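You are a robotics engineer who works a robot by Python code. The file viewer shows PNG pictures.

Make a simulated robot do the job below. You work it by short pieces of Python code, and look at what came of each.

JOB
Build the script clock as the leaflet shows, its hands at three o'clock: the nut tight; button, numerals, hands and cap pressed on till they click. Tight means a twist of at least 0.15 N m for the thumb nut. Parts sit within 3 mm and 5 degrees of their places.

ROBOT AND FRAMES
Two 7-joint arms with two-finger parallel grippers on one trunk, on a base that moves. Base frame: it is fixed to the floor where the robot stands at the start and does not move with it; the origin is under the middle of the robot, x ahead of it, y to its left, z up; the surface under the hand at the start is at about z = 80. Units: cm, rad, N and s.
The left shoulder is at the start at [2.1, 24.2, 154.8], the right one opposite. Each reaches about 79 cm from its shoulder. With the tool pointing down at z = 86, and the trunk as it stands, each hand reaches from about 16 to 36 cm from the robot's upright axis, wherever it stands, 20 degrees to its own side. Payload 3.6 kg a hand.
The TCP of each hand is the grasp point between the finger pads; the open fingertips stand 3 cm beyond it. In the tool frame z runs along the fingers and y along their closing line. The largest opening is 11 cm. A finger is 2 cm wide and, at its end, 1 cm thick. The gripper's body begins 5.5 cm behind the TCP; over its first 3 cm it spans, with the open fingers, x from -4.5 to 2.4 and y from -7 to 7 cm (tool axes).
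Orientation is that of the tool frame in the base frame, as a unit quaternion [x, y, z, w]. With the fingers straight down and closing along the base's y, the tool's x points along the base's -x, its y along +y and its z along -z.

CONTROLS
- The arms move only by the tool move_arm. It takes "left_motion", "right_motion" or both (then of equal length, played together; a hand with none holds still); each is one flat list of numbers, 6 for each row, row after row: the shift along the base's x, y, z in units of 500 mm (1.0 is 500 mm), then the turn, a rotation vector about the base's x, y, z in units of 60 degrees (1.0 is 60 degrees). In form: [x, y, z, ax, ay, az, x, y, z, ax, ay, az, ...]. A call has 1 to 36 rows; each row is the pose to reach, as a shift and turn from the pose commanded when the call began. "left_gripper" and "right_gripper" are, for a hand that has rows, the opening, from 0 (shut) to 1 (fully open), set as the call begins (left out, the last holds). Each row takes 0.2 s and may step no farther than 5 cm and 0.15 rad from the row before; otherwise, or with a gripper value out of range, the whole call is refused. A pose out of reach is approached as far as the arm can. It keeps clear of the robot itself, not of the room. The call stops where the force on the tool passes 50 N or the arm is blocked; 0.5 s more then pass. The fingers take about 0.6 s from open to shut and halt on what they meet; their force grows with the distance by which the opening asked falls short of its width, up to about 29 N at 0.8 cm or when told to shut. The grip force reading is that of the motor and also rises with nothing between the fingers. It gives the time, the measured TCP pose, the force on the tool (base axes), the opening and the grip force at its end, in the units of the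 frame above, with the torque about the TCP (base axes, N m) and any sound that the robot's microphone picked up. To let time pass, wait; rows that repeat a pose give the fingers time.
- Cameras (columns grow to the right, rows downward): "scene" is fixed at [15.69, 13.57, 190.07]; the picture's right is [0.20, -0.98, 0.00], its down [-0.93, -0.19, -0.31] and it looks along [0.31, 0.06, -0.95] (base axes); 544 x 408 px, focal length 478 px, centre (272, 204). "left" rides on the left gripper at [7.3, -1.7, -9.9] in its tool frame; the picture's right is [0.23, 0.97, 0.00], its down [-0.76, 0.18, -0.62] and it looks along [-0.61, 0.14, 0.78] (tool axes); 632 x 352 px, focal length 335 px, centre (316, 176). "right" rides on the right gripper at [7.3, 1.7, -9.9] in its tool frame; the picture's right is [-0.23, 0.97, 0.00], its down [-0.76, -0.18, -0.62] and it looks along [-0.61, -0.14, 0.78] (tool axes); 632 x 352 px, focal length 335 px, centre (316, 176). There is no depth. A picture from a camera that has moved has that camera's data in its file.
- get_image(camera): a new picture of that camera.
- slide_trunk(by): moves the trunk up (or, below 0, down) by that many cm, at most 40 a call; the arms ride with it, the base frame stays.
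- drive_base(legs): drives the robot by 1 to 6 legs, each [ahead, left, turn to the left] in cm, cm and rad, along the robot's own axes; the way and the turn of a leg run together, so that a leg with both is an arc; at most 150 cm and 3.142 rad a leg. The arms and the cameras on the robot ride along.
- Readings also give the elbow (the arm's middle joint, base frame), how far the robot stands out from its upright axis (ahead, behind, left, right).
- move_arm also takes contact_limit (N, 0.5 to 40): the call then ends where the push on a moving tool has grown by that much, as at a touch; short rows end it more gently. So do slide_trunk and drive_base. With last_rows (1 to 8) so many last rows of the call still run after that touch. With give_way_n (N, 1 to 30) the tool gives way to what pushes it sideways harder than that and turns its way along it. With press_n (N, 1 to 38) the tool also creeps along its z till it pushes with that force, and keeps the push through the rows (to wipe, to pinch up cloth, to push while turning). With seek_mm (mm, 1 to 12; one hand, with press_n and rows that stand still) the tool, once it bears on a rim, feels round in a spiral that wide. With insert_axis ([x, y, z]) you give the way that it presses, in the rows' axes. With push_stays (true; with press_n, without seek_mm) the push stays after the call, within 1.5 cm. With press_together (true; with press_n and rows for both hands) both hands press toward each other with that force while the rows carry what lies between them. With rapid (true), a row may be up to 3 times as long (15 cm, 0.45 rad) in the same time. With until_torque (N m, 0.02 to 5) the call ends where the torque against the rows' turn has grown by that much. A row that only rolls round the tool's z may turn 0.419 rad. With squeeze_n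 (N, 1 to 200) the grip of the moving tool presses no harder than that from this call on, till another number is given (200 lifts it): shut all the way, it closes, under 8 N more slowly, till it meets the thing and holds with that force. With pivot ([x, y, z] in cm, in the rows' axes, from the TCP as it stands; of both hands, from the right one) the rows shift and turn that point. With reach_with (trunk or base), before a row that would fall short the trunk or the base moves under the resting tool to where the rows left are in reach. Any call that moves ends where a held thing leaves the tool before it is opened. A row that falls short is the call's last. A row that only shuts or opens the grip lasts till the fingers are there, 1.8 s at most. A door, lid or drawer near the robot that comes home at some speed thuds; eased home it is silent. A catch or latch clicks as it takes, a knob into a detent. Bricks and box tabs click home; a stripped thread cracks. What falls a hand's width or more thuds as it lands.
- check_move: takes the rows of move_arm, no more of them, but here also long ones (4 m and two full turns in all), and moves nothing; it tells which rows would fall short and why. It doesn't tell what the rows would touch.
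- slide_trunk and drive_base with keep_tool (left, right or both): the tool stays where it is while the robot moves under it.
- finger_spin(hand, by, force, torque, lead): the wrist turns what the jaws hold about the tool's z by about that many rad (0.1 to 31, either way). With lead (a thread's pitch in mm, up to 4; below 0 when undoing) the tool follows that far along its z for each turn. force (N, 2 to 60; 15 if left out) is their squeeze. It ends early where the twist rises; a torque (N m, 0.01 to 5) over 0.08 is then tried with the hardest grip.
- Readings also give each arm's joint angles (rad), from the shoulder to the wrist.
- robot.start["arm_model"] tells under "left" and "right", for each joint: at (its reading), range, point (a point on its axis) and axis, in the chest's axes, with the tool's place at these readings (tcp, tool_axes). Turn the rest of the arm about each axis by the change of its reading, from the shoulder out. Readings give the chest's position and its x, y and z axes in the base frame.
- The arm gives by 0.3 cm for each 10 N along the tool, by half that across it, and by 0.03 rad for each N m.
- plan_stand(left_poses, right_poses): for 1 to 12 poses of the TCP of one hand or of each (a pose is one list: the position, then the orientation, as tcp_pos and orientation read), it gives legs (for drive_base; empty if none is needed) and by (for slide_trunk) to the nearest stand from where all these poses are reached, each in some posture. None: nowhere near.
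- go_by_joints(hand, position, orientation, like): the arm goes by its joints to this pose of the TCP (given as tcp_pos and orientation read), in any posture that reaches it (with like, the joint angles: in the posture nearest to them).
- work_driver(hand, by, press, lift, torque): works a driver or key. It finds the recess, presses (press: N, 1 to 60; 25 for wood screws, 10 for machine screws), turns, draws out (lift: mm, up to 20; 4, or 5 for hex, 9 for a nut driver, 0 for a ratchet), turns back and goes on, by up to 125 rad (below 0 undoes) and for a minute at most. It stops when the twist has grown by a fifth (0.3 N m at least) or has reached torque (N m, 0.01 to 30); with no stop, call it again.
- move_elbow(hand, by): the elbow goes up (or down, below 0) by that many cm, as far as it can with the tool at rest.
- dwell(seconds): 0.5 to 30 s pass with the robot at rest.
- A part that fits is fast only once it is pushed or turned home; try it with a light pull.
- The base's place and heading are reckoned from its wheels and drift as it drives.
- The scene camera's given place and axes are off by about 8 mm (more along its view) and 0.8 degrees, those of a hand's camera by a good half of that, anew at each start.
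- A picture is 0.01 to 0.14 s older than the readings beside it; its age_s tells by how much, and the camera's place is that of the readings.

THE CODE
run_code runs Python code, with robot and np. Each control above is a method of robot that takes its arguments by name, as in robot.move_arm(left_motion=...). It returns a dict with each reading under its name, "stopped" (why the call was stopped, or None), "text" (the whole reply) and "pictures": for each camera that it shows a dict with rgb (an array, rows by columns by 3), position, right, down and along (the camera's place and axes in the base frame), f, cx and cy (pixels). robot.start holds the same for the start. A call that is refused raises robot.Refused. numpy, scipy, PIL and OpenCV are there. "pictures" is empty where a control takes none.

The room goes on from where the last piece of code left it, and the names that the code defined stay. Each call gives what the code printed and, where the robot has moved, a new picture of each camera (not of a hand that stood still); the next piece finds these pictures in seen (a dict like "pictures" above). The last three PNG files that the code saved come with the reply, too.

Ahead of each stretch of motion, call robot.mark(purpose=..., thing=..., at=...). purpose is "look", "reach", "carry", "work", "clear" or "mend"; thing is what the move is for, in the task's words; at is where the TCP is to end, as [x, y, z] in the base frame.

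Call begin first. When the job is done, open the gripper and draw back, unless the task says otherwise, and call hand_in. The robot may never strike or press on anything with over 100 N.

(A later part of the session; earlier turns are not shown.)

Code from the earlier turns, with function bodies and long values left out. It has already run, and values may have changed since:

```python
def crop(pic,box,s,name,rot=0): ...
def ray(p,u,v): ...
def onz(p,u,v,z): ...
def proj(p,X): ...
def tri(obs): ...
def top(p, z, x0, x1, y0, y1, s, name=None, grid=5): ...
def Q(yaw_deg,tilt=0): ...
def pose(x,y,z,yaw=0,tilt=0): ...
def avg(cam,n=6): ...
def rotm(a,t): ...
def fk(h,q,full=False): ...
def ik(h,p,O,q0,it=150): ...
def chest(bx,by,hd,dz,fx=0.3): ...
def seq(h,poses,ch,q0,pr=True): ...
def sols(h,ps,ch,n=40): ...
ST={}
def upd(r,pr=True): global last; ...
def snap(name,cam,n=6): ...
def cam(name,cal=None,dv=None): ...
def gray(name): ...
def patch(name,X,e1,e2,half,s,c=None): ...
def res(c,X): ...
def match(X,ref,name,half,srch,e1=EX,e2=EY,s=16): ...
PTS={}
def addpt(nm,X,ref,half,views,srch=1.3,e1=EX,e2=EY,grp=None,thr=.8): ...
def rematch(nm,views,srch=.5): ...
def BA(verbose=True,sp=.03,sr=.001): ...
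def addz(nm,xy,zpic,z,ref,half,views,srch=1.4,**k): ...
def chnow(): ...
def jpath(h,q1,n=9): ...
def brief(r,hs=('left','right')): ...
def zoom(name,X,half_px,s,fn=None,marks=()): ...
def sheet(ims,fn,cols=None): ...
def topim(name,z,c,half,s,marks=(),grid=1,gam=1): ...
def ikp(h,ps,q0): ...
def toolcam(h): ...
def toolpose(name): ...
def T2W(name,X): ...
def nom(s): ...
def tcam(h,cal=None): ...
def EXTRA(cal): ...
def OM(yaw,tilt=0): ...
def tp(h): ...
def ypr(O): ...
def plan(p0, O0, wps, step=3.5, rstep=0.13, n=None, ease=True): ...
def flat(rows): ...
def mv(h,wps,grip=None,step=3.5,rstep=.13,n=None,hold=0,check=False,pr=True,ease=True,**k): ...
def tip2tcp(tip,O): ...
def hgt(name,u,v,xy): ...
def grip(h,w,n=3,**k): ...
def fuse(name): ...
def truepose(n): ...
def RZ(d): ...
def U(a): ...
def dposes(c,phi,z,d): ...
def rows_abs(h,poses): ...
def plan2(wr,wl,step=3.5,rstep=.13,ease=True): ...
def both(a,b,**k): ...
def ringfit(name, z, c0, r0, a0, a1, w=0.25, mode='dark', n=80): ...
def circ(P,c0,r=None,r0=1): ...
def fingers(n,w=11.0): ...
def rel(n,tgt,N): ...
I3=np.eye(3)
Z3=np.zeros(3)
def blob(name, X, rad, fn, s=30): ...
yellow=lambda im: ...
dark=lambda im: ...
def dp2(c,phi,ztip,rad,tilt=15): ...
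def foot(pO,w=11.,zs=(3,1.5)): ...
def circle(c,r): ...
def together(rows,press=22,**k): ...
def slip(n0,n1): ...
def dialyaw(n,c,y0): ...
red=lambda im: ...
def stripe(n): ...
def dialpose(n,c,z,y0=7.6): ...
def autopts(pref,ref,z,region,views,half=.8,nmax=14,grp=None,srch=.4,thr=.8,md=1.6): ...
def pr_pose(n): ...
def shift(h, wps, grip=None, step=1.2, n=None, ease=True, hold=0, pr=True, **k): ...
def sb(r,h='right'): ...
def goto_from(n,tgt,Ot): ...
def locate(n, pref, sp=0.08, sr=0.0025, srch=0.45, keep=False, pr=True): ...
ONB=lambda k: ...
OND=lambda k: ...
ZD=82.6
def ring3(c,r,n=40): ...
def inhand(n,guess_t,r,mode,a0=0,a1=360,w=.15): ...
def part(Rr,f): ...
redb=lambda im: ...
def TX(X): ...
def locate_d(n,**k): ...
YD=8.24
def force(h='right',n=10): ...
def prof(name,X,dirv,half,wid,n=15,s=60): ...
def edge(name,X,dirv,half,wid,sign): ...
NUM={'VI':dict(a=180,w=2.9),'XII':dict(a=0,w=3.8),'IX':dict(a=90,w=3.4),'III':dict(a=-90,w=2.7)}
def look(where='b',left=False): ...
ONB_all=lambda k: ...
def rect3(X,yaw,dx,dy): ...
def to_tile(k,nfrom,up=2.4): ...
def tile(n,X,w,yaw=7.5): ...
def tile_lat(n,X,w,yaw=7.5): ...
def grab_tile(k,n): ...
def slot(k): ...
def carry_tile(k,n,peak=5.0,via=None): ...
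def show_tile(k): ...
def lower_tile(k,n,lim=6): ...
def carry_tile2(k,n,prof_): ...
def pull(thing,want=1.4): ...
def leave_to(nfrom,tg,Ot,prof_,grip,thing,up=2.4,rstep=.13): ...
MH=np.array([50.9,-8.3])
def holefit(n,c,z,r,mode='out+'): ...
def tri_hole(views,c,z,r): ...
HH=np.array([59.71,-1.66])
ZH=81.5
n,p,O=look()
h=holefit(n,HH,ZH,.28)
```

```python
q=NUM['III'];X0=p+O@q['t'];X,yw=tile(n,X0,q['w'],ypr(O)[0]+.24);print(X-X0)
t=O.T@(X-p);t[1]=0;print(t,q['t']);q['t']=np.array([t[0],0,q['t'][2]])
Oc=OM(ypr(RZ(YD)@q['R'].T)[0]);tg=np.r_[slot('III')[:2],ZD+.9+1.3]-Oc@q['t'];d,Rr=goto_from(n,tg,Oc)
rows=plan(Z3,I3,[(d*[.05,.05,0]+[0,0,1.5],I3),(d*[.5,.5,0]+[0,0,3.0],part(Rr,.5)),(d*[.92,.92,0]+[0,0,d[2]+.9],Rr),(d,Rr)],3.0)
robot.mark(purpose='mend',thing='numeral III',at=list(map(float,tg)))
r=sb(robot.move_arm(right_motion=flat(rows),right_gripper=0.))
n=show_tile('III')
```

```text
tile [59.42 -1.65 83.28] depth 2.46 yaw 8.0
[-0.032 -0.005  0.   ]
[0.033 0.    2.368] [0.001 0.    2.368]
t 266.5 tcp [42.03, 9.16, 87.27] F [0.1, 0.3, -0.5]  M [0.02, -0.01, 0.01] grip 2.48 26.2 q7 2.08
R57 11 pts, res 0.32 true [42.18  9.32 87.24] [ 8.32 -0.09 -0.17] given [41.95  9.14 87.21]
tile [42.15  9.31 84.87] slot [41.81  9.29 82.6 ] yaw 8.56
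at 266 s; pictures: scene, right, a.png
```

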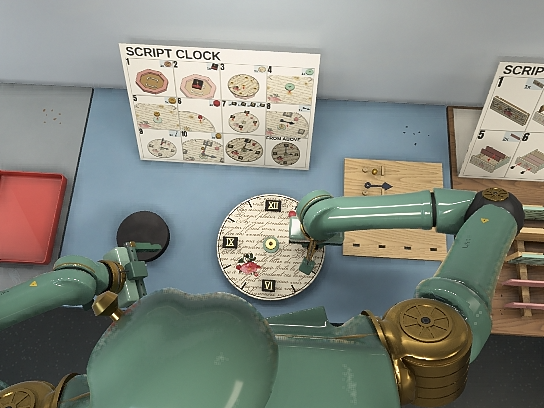

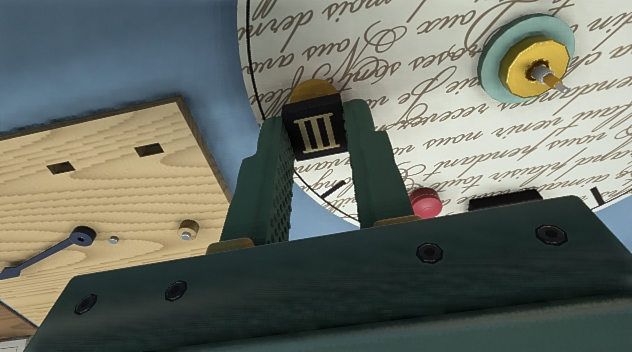

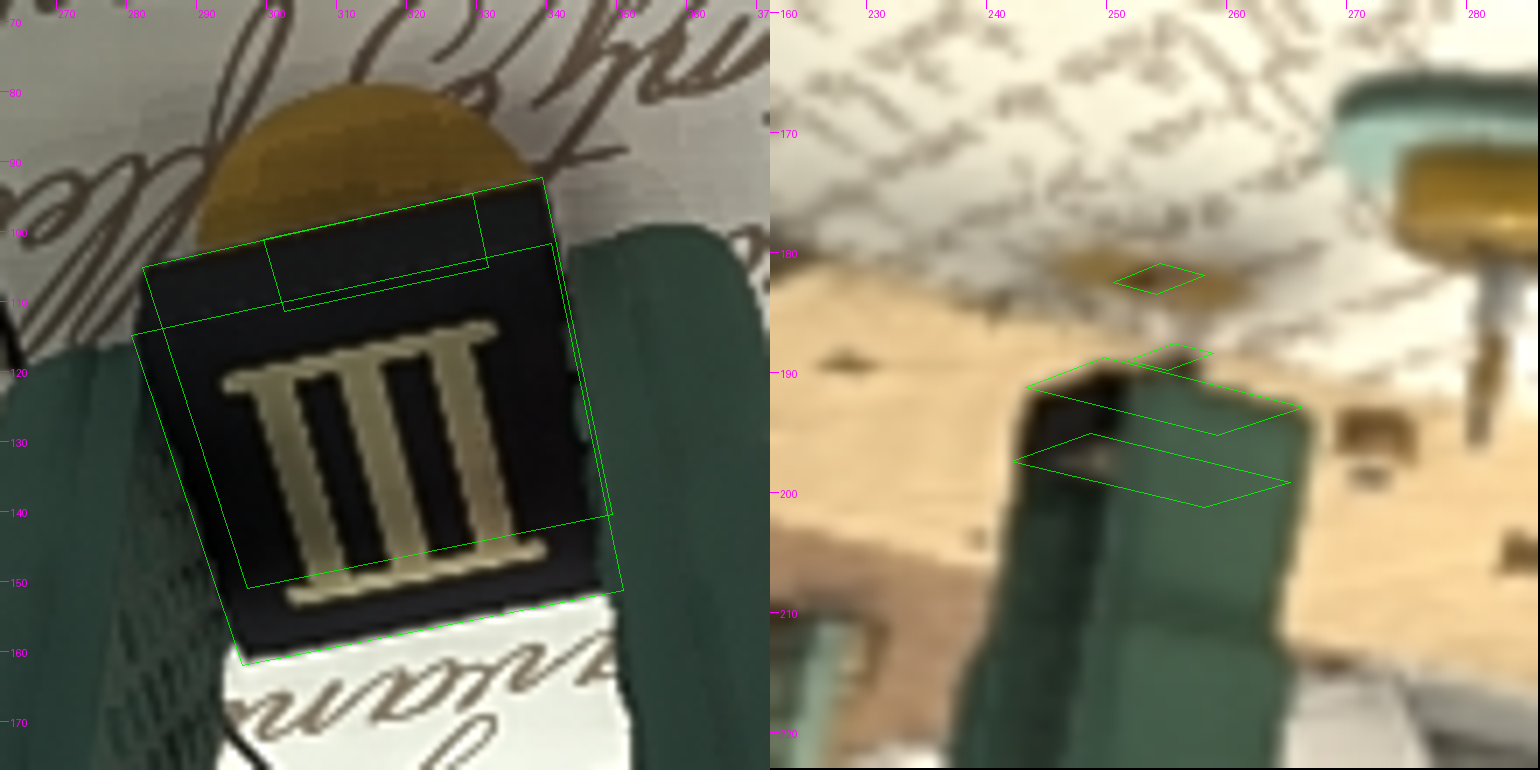

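```python
n=lower_tile('III',n,6)
if 'snap' in last['text']: f=pull('numeral III',1.1)
```

```text
t 268.7 tcp [41.6, 9.08, 85.83] F [0.5, 0.0, 1.4]  M [0.03, -0.14, 0.01] grip 2.48 27.4 q7 2.072
  >> heard: snap
  >> stopped in row 8 (right hand): the force on the tool changed by as much as was asked; the commanded pose now lies on the row's line, as far along as the tool got
R58 7 pts, res 0.43 true [41.8   9.27 85.91] [ 8.23  0.06 -0.08] given [41.56  9.15 85.89]
tile [41.77  9.26 83.54] slot [41.81  9.29 82.6 ] yaw 8.47
resting force 1.13
t 270.2 tcp [41.6, 9.07, 85.85] F [0.9, 3.3, -1.7] [1.49, 3.46, -1.71] M [0.09, -0.14, 0.02] grip 2.48 27.1 q7 2.072
at 270 s; pictures: scene, right, a.png
```

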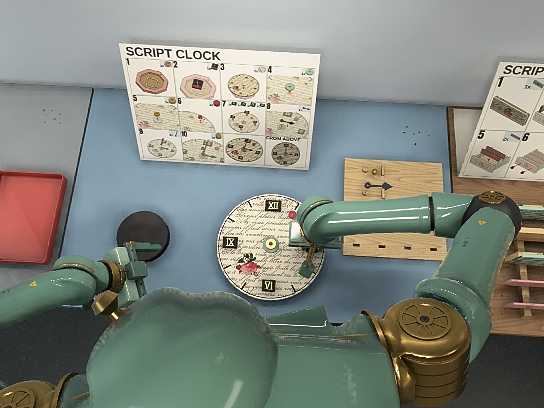

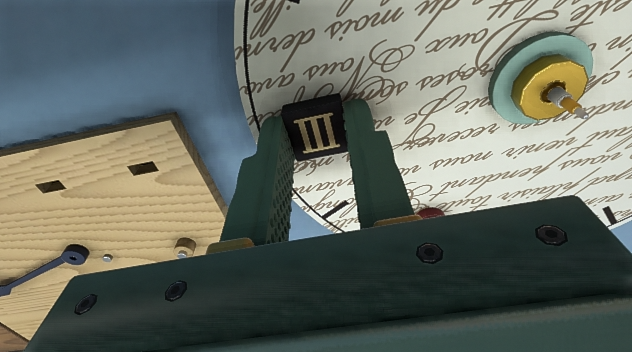

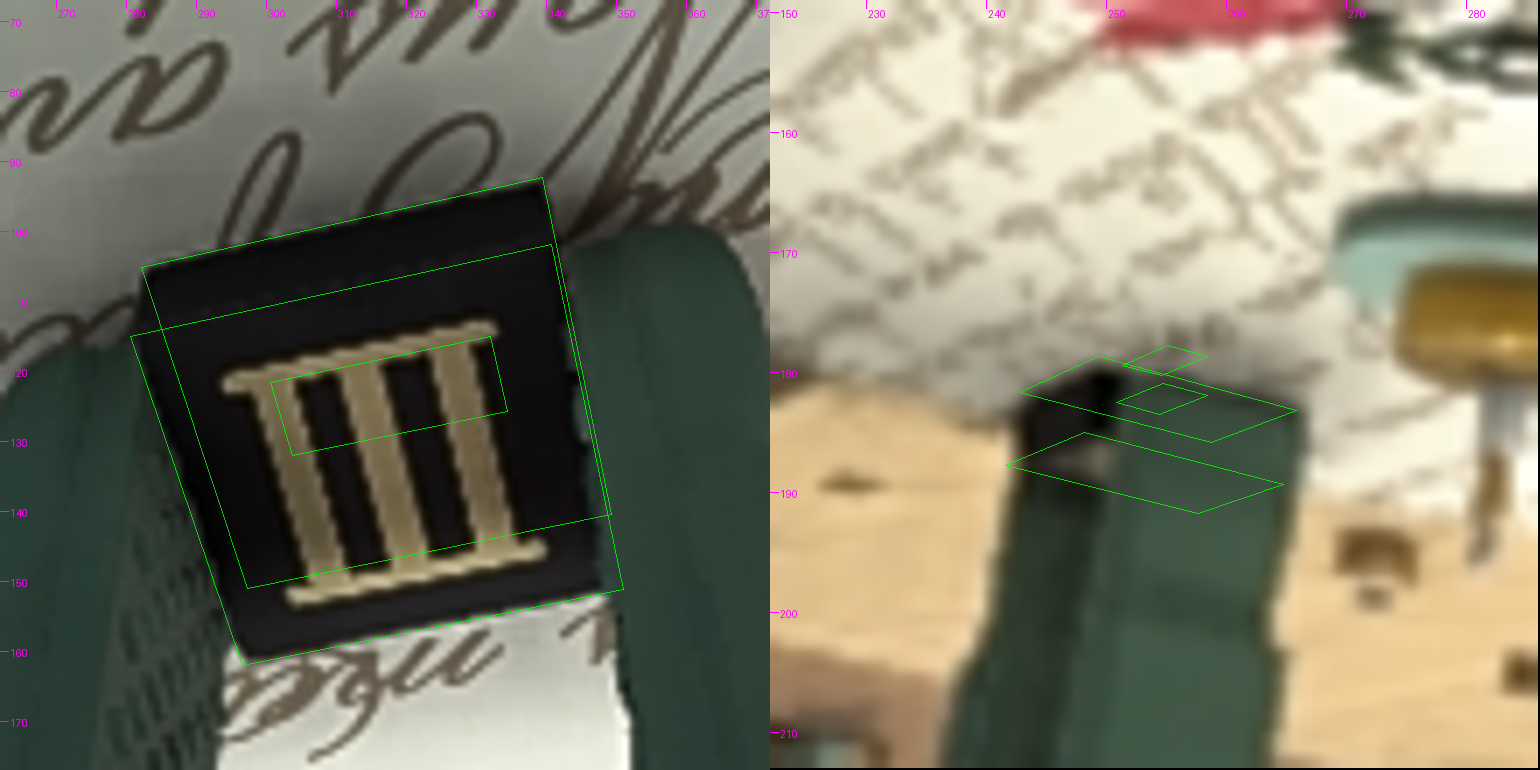

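```python
_leave=leave_to
def leave_to(nfrom,tg,Ot,prof_,grip,thing,**k):
    assert grip>ST['right_grip_width']+.7,'would not let go'
    return _leave(nfrom,tg,Ot,prof_,grip,thing,**k)
r=leave_to(n,np.r_[HH+.12*U(8.6)[:2],85.7],OM(8.6),[(.35,3.0),(.9,1.2)],3.5,'hour hand',up=2.0)
n,p,O=look()
h=holefit(n,HH,ZH,.28);print(h)
sheet([topim(n,80.96,(60,-4),4.5,80),topim(n,ZH,HH,3,120,marks=[ring3([*h[0][:2],0],.75)])],'a.png')
```

```text
t 273.3 tcp [59.69, -2.09, 85.83] F [-0.4, -0.4, -0.4]  M [-0.01, 0.0, -0.04] grip 3.46 0.0 q7 1.246
R59 6 pts, res 0.22 true [59.57 -1.97 85.78] [ 8.2  -0.28  0.14] given [59.62 -2.11 85.81]
(array([59.704, -1.669,  0.303]), np.float64(0.014769458585719764), 80)
at 273 s; pictures: scene, right, a.png
```

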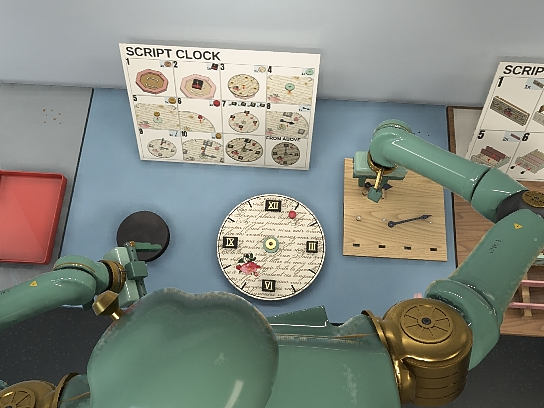

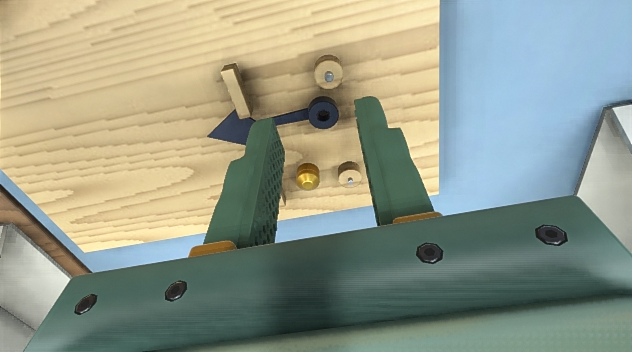

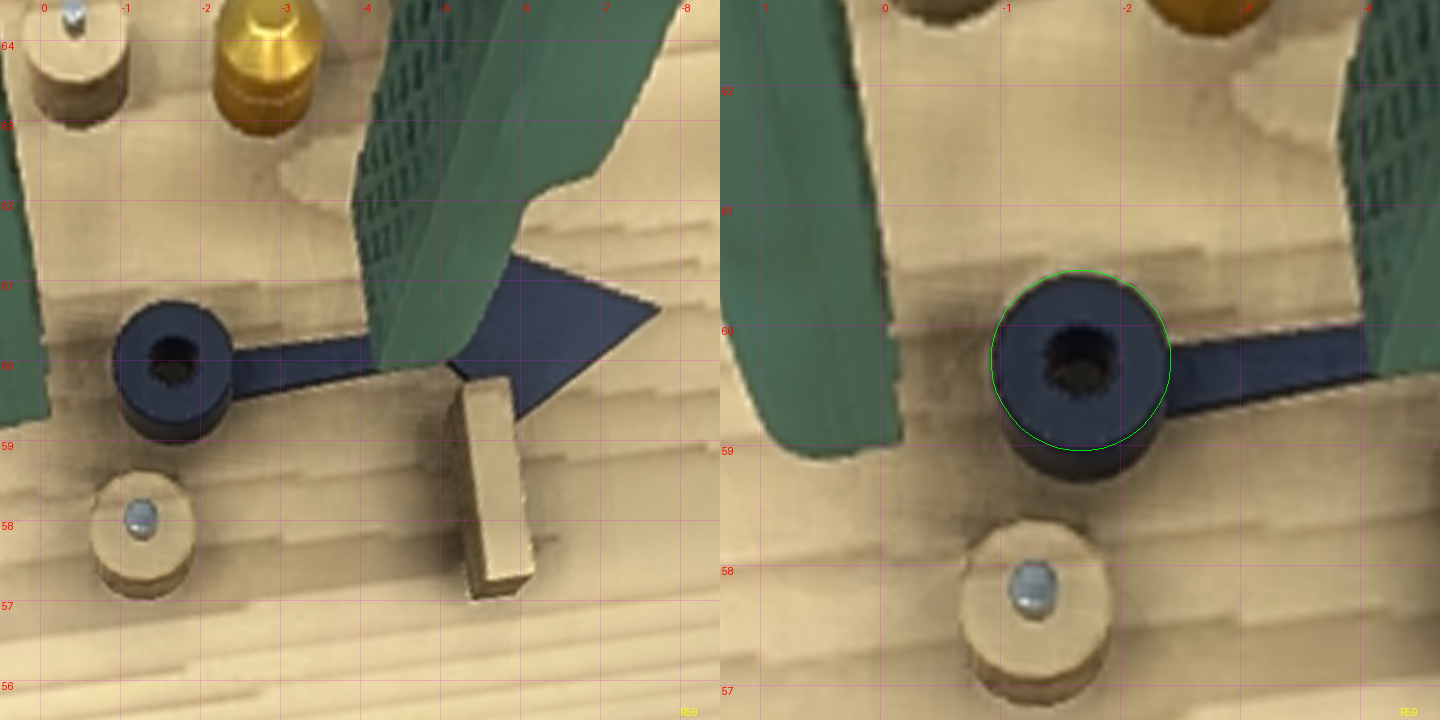

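```python
HH=np.array([59.70,-1.67]);tgt=np.r_[HH+.08*U(8.6)[:2],84.1];d,Rr=goto_from(n,tgt,OM(8.6))
robot.mark(purpose='reach',thing='hour hand',at=list(map(float,tgt)))
r=shift('right',[(d*[1,1,.35],Rr),(d,Rr)],step=.4,grip=2.3,contact_limit=2.5)
n,p,O=look();print(holefit(n,HH,ZH,.28))
```

```text
t 275.3 tcp [60.15, -1.6, 84.13] F [-0.4, 0.3, 0.9]  M [-0.02, 0.01, -0.06] grip 2.3 0.1 q7 1.211
  >> stopped in row 6 (right hand): the force on the tool changed by as much as was asked; the commanded pose now lies on the row's line, as far along as the tool got
R60 4 pts, res 0.25 true [59.97 -1.52 84.15] [ 8.67 -0.21  0.08] given [59.97 -1.57 84.05]
(array([59.678, -1.679,  0.331]), np.float64(0.009793017314577268), 80)
at 275 s; pictures: scene, right
```

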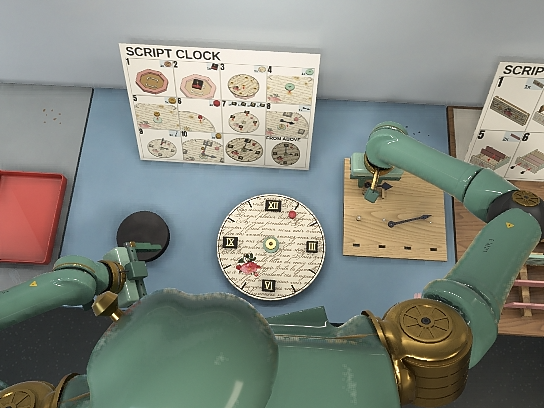

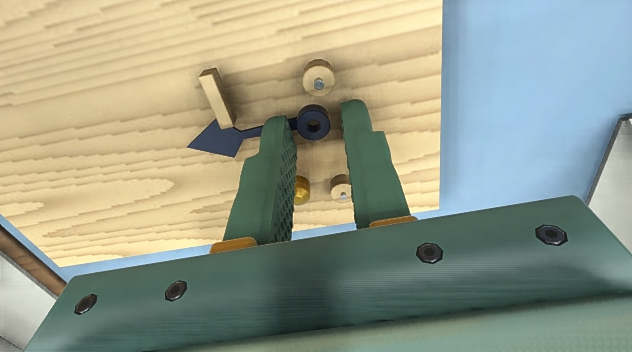

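```python
r=shift('right',[([0,0,.03],I3)],grip=0,n=1,hold=2)
n,p,O=look()
def hubfit(n,c,z):
    h=holefit(n,c,z,.28);return h
h=holefit(n,HH,ZH,.28);print(h)
sheet([topim(n,80.96,(60,-4),4.5,80),topim(n,ZH,HH,1.8,200,marks=[ring3([*h[0][:2],0],.73),ring3([*h[0][:2],0],.28)],gam=.6)],'a.png')
```

```text
t 276.2 tcp [60.11, -1.59, 84.13] F [2.3, -0.3, 1.8] [1.61, -0.12, 1.63] M [-0.03, -0.04, 0.03] grip 1.4 28.7 q7 1.216
R61 4 pts, res 0.35 true [59.98 -1.55 84.1 ] [ 8.65  0.16 -0.07] given [59.93 -1.55 84.07]
(array([59.748, -1.603,  0.249]), np.float64(0.022786399596123635), 79)
at 276 s; pictures: scene, right, a.png
```

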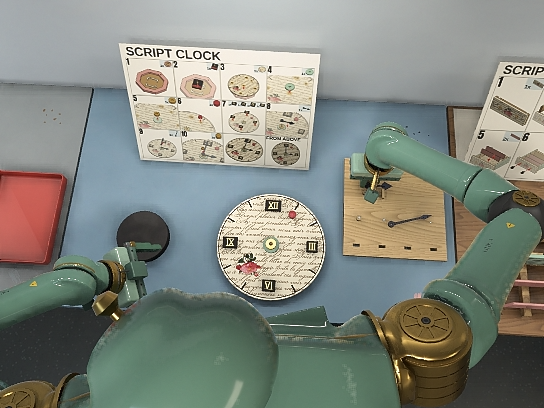

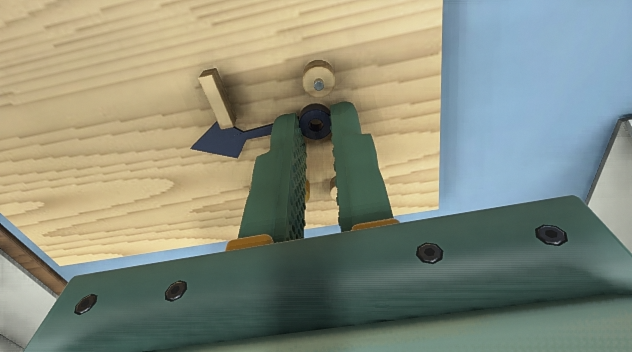

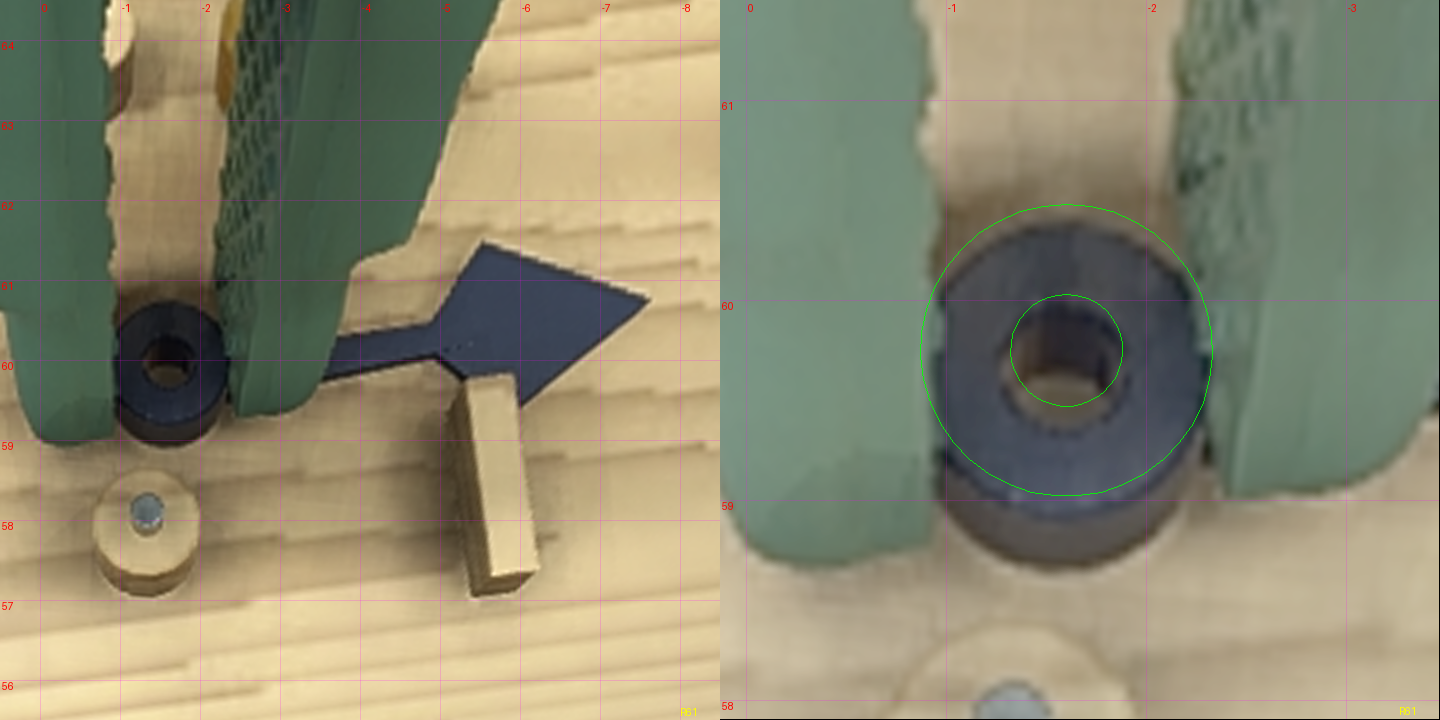

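```python
hh_t=O.T@(np.array([59.65,-1.59,ZH])-p);hh_tip=O.T@(np.array([60.77,-7.62,80.96])-p);print(hh_t,hh_tip)
SX=np.array([40.47,18.55]);Oc=OM(6.1);tg=np.r_[SX,87.2]-Oc@hh_t
d,Rr=goto_from(n,tg,Oc)
robot.mark(purpose='carry',thing='hour hand',at=list(map(float,tg)))
r=shift('right',[([0,0,1.6],I3),(d*[.06,.06,0]+[0,0,3.2],I3),(d*[.55,.55,0]+[0,0,6.3],part(Rr,.5)),(d,Rr)],step=3.0)
n,p,O=look('d',True);H=p+O@hh_t;T=p+O@hh_tip;print(H,T,np.degrees(np.arctan2(*(T-H)[1::-1])))
def shaftm(): return [ring3([*SX,z],r) for z,r in((84.7,.26),(85.35,.17),(85.9,.1))]
sheet([zoom(n,[*SX,85.6],42,9,marks=shaftm()+[ring3(H,.73),ring3(H,.3),ring3(H-[0,0,.66],.73)]),zoom('Ls',[*SX,85.6],25,15,marks=[[[*SX,83.9],[*SX,85.9]],ring3(H,.73),ring3(H-[0,0,.66],.73),[T]])],'a.png')
sheet([zoom(v,[*SX,85],28,9,marks=shaftm()) for v in('R50','R55','R31')],'b.png')
sheet([zoom(n,(H+T)/2,90,4,marks=[[T],[H]])],'c.png')
```

```text
[0.344 0.012 2.594] [ 0.146 -6.117  3.142]
t 279.2 tcp [40.84, 18.66, 89.79] F [-0.2, 0.1, 0.6]  M [-0.02, -0.01, -0.01] grip 1.4 29.8 q7 2.325
R62 14 pts, res 0.18 true [40.8  18.71 89.8 ] [ 6.54  0.05 -0.01] given [40.62 18.59 89.76]
[40.461 18.686 87.21 ] [41.356 12.619 86.664] -81.60236414304894
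at 279 s; pictures: scene, right, a.png, b.png, c.png
```

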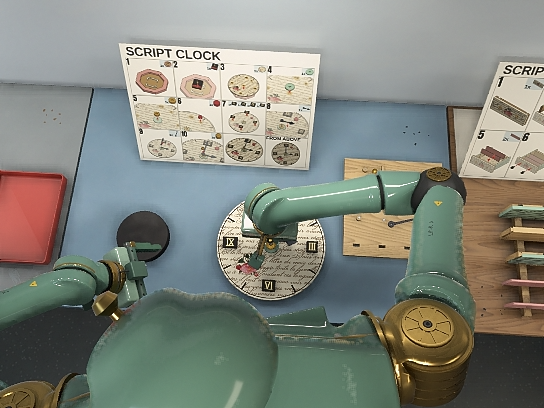

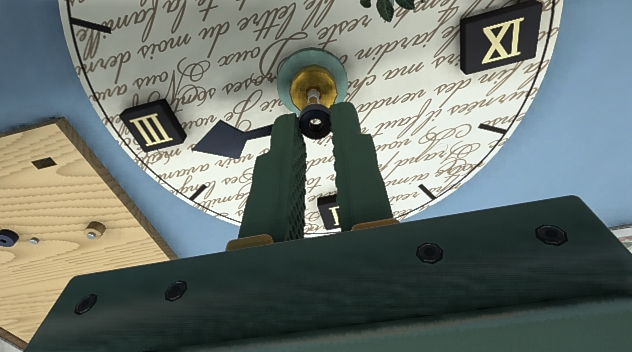

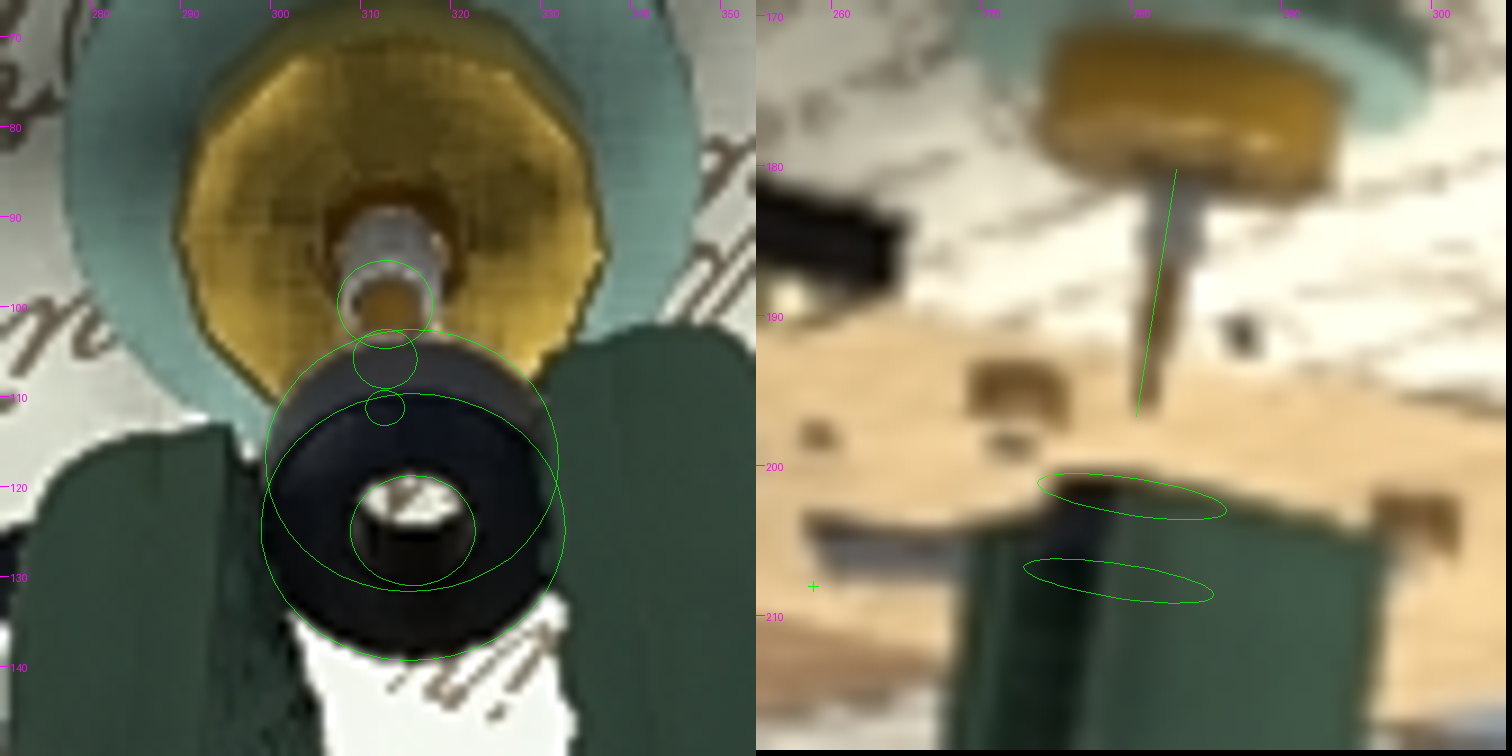

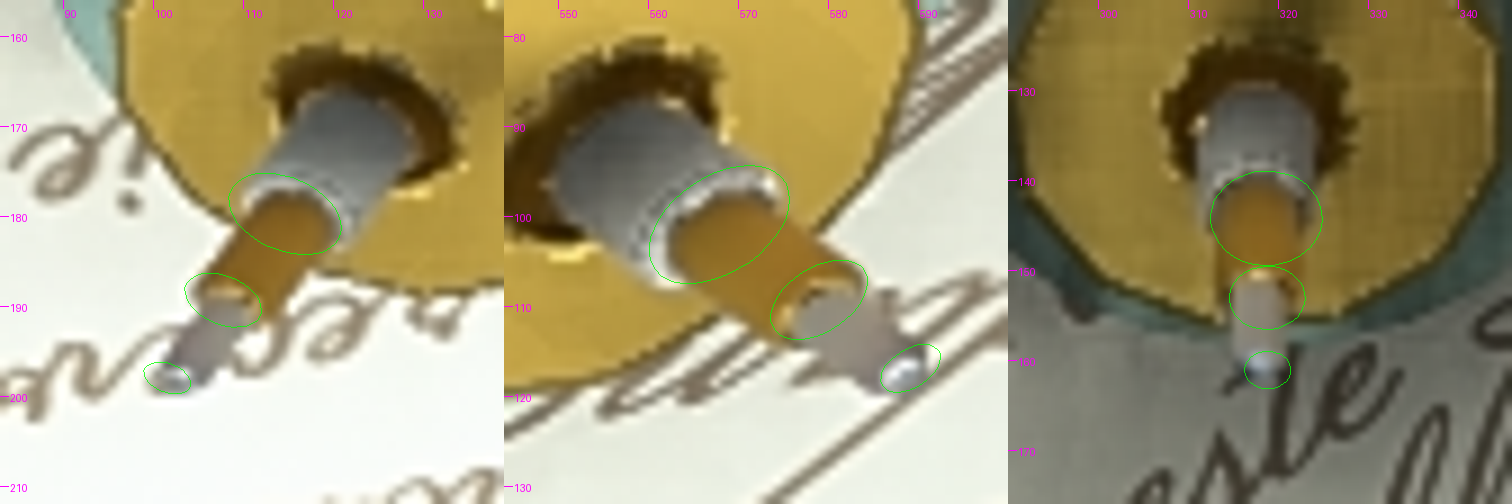

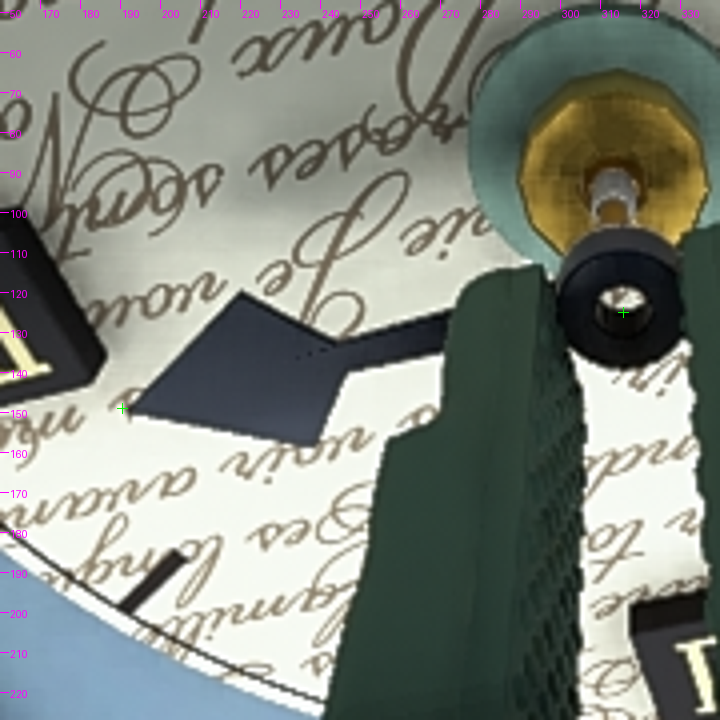

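```python
SX=np.array([40.49,18.58]);dd=np.r_[SX-H[:2]+[0,.015],0]
def show_hand(ht,tipt,zs=85.0):
    n,p,O=look('d',True);H=p+O@ht;T=p+O@tipt;print('hub',H.round(2),'off',(H[:2]-SX).round(2),'points %.2f'%np.degrees(np.arctan2(*(T-H)[1::-1])))
    sheet([zoom(n,[*SX,zs],42,9,marks=shaftm()+[ring3(H,.73),ring3(H-[0,0,.66],.73)]),zoom('Ls',[*SX,zs],25,15,marks=[[[*SX,83.9],[*SX,85.9]],ring3(H,.73),ring3(H-[0,0,.66],.73),[T]])],'a.png');return n,H
robot.mark(purpose='work',thing='hour hand',at=[40.83,18.62,87.3])
r=shift('right',[(dd+[0,0,-.4],RZ(-.3)),(dd+[0,0,-2.8],RZ(-.3))],step=.25,ease=False,contact_limit=5)
n,H=show_hand(hh_t,hh_tip)
```

```text
t 282.4 tcp [40.77, 18.59, 87.28] F [-1.1, -0.2, 0.8]  M [-0.07, 0.03, -0.04] grip 1.4 28.8 q7 2.271
  >> heard: snap
  >> stopped in row 12 (right hand): the force on the tool changed by as much as was asked; the commanded pose now lies on the row's line, as far along as the tool got
R63 12 pts, res 0.17 true [40.81 18.62 87.34] [ 6.23 -0.12 -0.15] given [40.71 18.58 87.32]
hub [40.46 18.59 84.75] off [-0.03  0.01] points -81.92
at 282 s; pictures: scene, right, a.png
```

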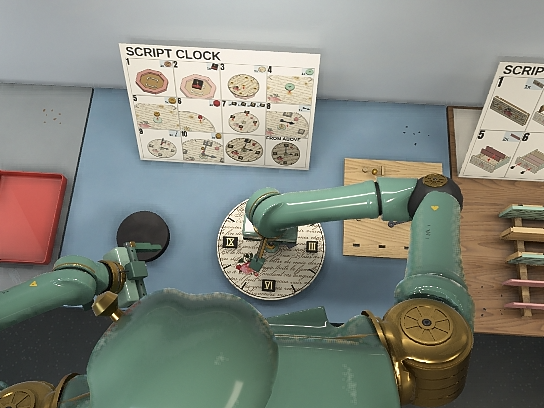

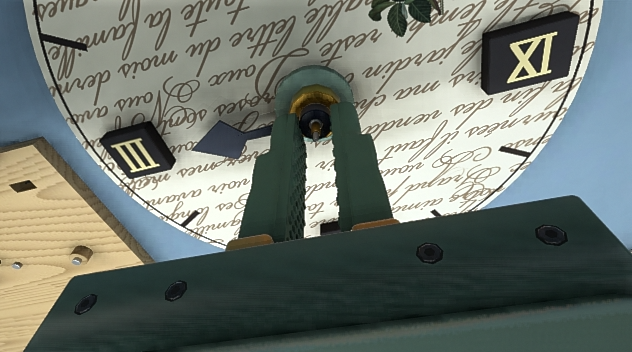

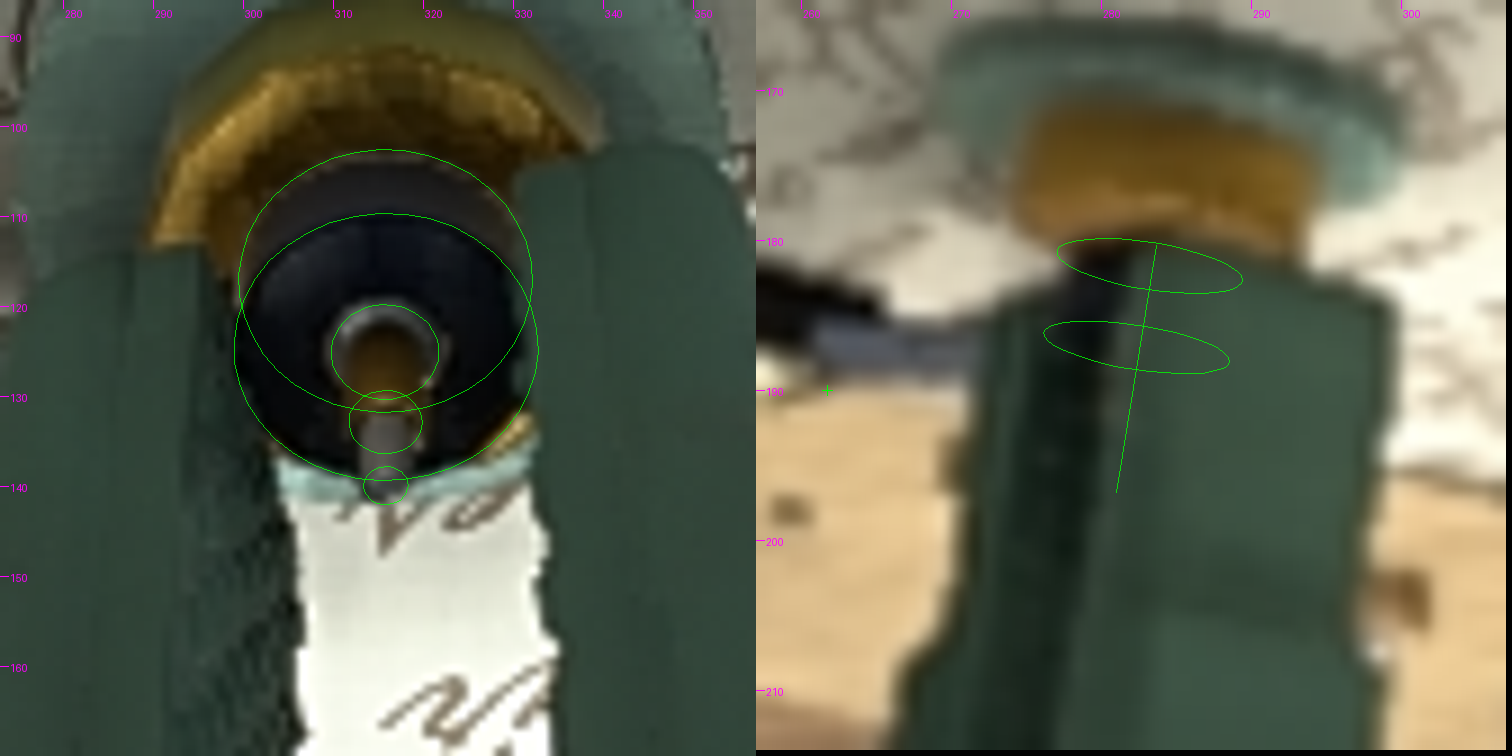

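```python
f=pull('hour hand',1.1)
MH=np.array([50.99,-8.31])
if 'pop' not in last['text'] and f<-.4:
    r=leave_to(n,np.r_[MH-.1*U(24)[:2],85.7],OM(24),[(.12,3.0),(.5,2.6),(.92,-.3)],2.5,'minute hand',up=2.3)
    n,p,O=look()
    h=holefit(n,MH,ZH,.2);print(h)
    sheet([topim(n,80.96,(53,-12),6,60),topim(n,ZH,MH,3,120,marks=[ring3([*h[0][:2],0],.73)],gam=.7)],'a.png')
```

```text
resting force 1.01
t 283.8 tcp [40.78, 18.57, 87.29] F [-1.0, 2.3, -0.9] [-1.17, 2.1, -1.52] M [0.01, 0.0, -0.01] grip 1.4 29.8 q7 2.269
t 287.3 tcp [50.91, -8.53, 85.71] F [-0.3, -0.7, 0.4]  M [0.01, 0.02, -0.02] grip 2.48 0.1 q7 1.061
R64 16 pts, res 0.11 true [50.83 -8.47 85.71] [23.3   0.28  0.16] given [50.86 -8.52 85.67]
(array([51.015, -8.302,  0.212]), np.float64(0.009838303636043946), 80)
at 287 s; pictures: scene, right, a.png
```

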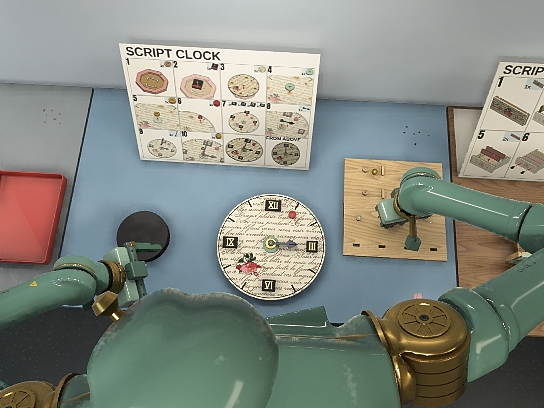

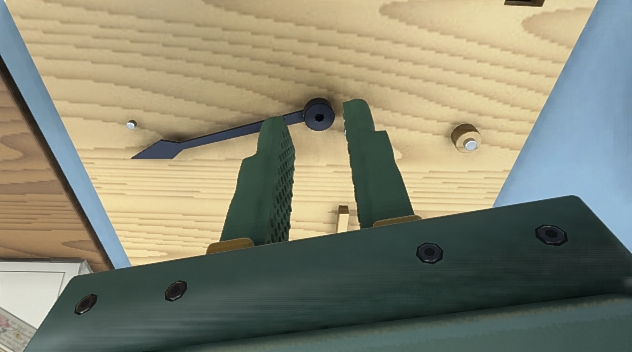

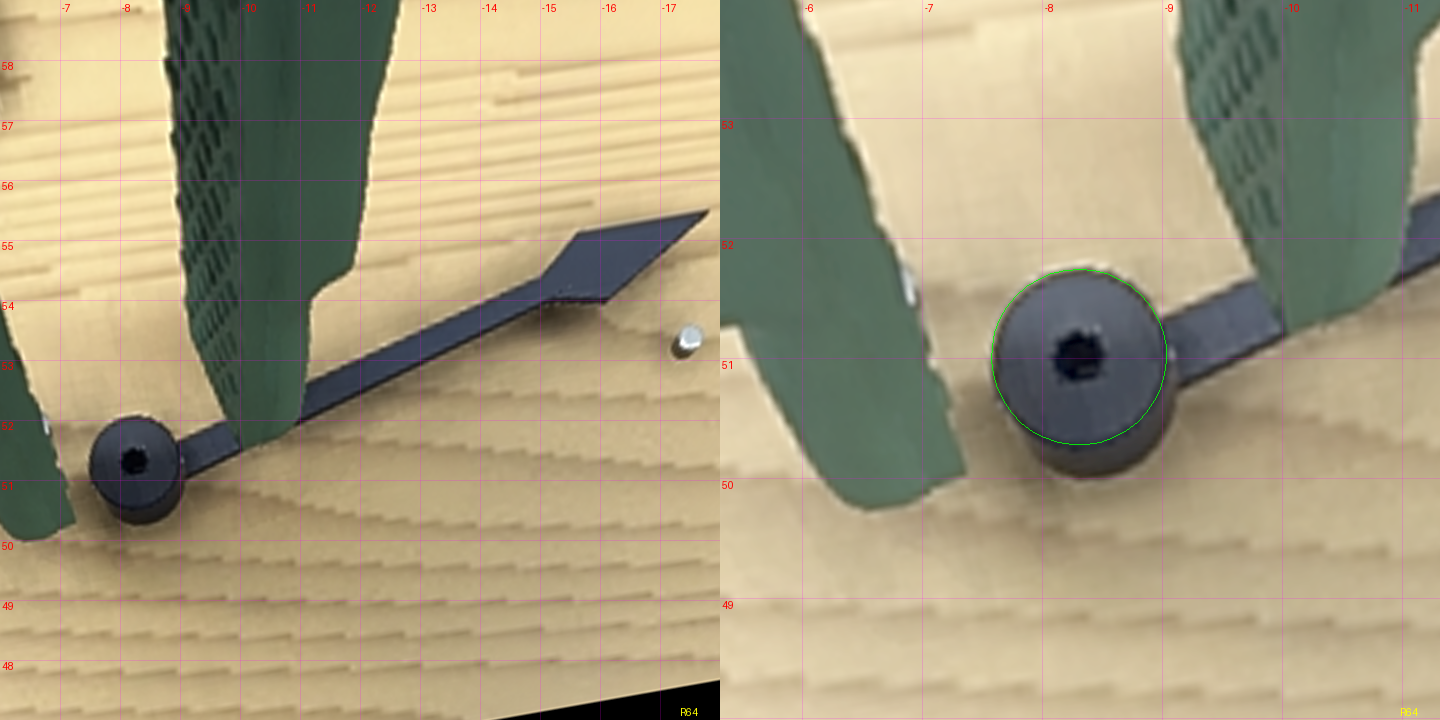

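```python
MH=np.array([51.01,-8.30]);tgt=np.r_[MH-.25*U(25.2)[:2],84.13];d,Rr=goto_from(n,tgt,OM(25.2))
robot.mark(purpose='reach',thing='minute hand',at=list(map(float,tgt)))
r=shift('right',[(d*[1,1,.35],Rr),(d,Rr)],step=.4,contact_limit=2.5)
n,p,O=look();print(p-tgt)
if p[2]<84.24:
    r=shift('right',[([0,0,.03 if r['stopped'] else 0],I3)],grip=0,n=1,hold=2)
    n,p,O=look()
h=holefit(n,MH,ZH,.2);print(h)
sheet([topim(n,80.96,(53,-12.5),6,60),topim(n,ZH,MH,1.8,200,marks=[ring3([*h[0][:2],0],.73),ring3([*h[0][:2],0],.2)],gam=.6)],'a.png')
```

```text
t 289.0 tcp [50.71, -8.4, 84.41] F [-1.2, 0.7, 1.9]  M [-0.04, -0.01, -0.01] grip 2.48 0.1 q7 1.035
  >> stopped in row 5 (right hand): the force on the tool changed by as much as was asked; the commanded pose now lies on the row's line, as far along as the tool got
R65 14 pts, res 0.10 true [50.67 -8.33 84.32] [25.27 -0.09 -0.26] given [50.68 -8.38 84.33]
[-0.118  0.076  0.187]
(array([51.022, -8.308,  0.208]), np.float64(0.0018237070537116956), 80)
at 289 s; pictures: scene, right, a.png
```

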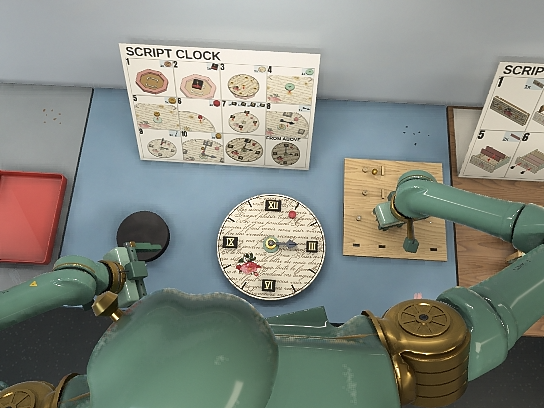

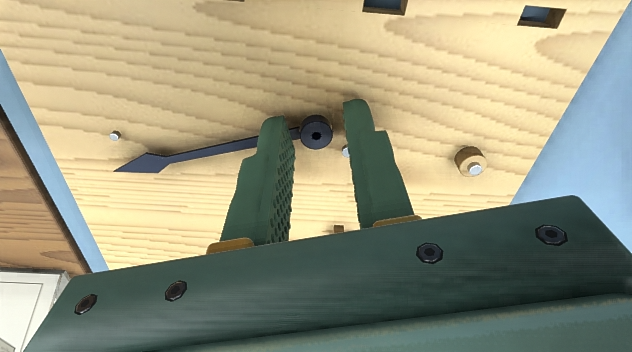

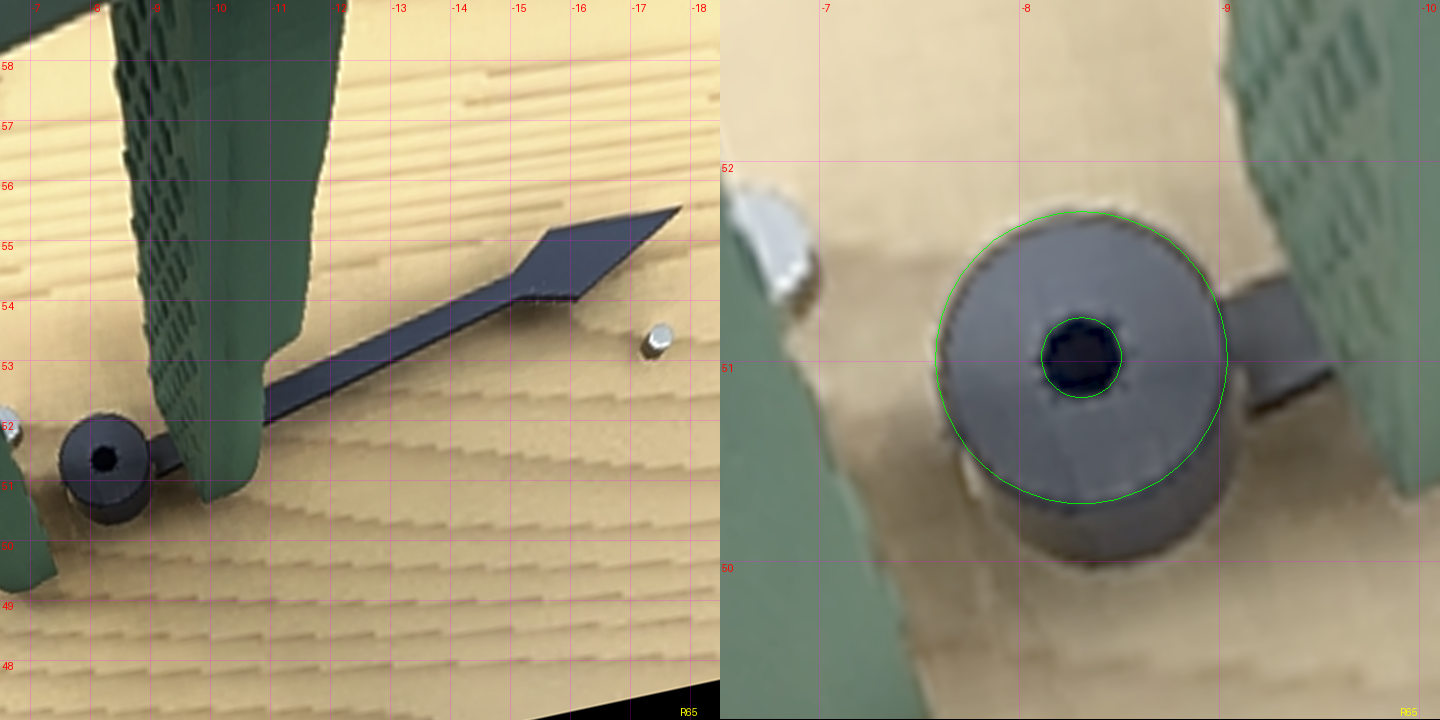

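```python
r=shift('right',[([0,0,.03],I3)],grip=0,n=1,hold=2)
n,p,O=look()
h=holefit(n,MH,ZH,.2);print(h)
sheet([topim(n,81.05,(53,-12.5),6,60),topim(n,ZH,MH,1.8,200,marks=[ring3([*h[0][:2],0],.73),ring3([*h[0][:2],0],.2)],gam=.6)],'a.png')
```

```text
t 289.9 tcp [50.74, -8.42, 84.42] F [-0.8, -0.9, 2.1] [0.04, -0.92, 1.77] M [-0.06, -0.05, -0.04] grip 1.4 29.3 q7 1.04
R66 15 pts, res 0.13 true [50.7  -8.35 84.33] [25.22 -0.16 -0.43] given [50.72 -8.42 84.35]
(array([50.986, -8.253,  0.215]), np.float64(0.011030516087962752), 80)
at 290 s; pictures: scene, right, a.png
```

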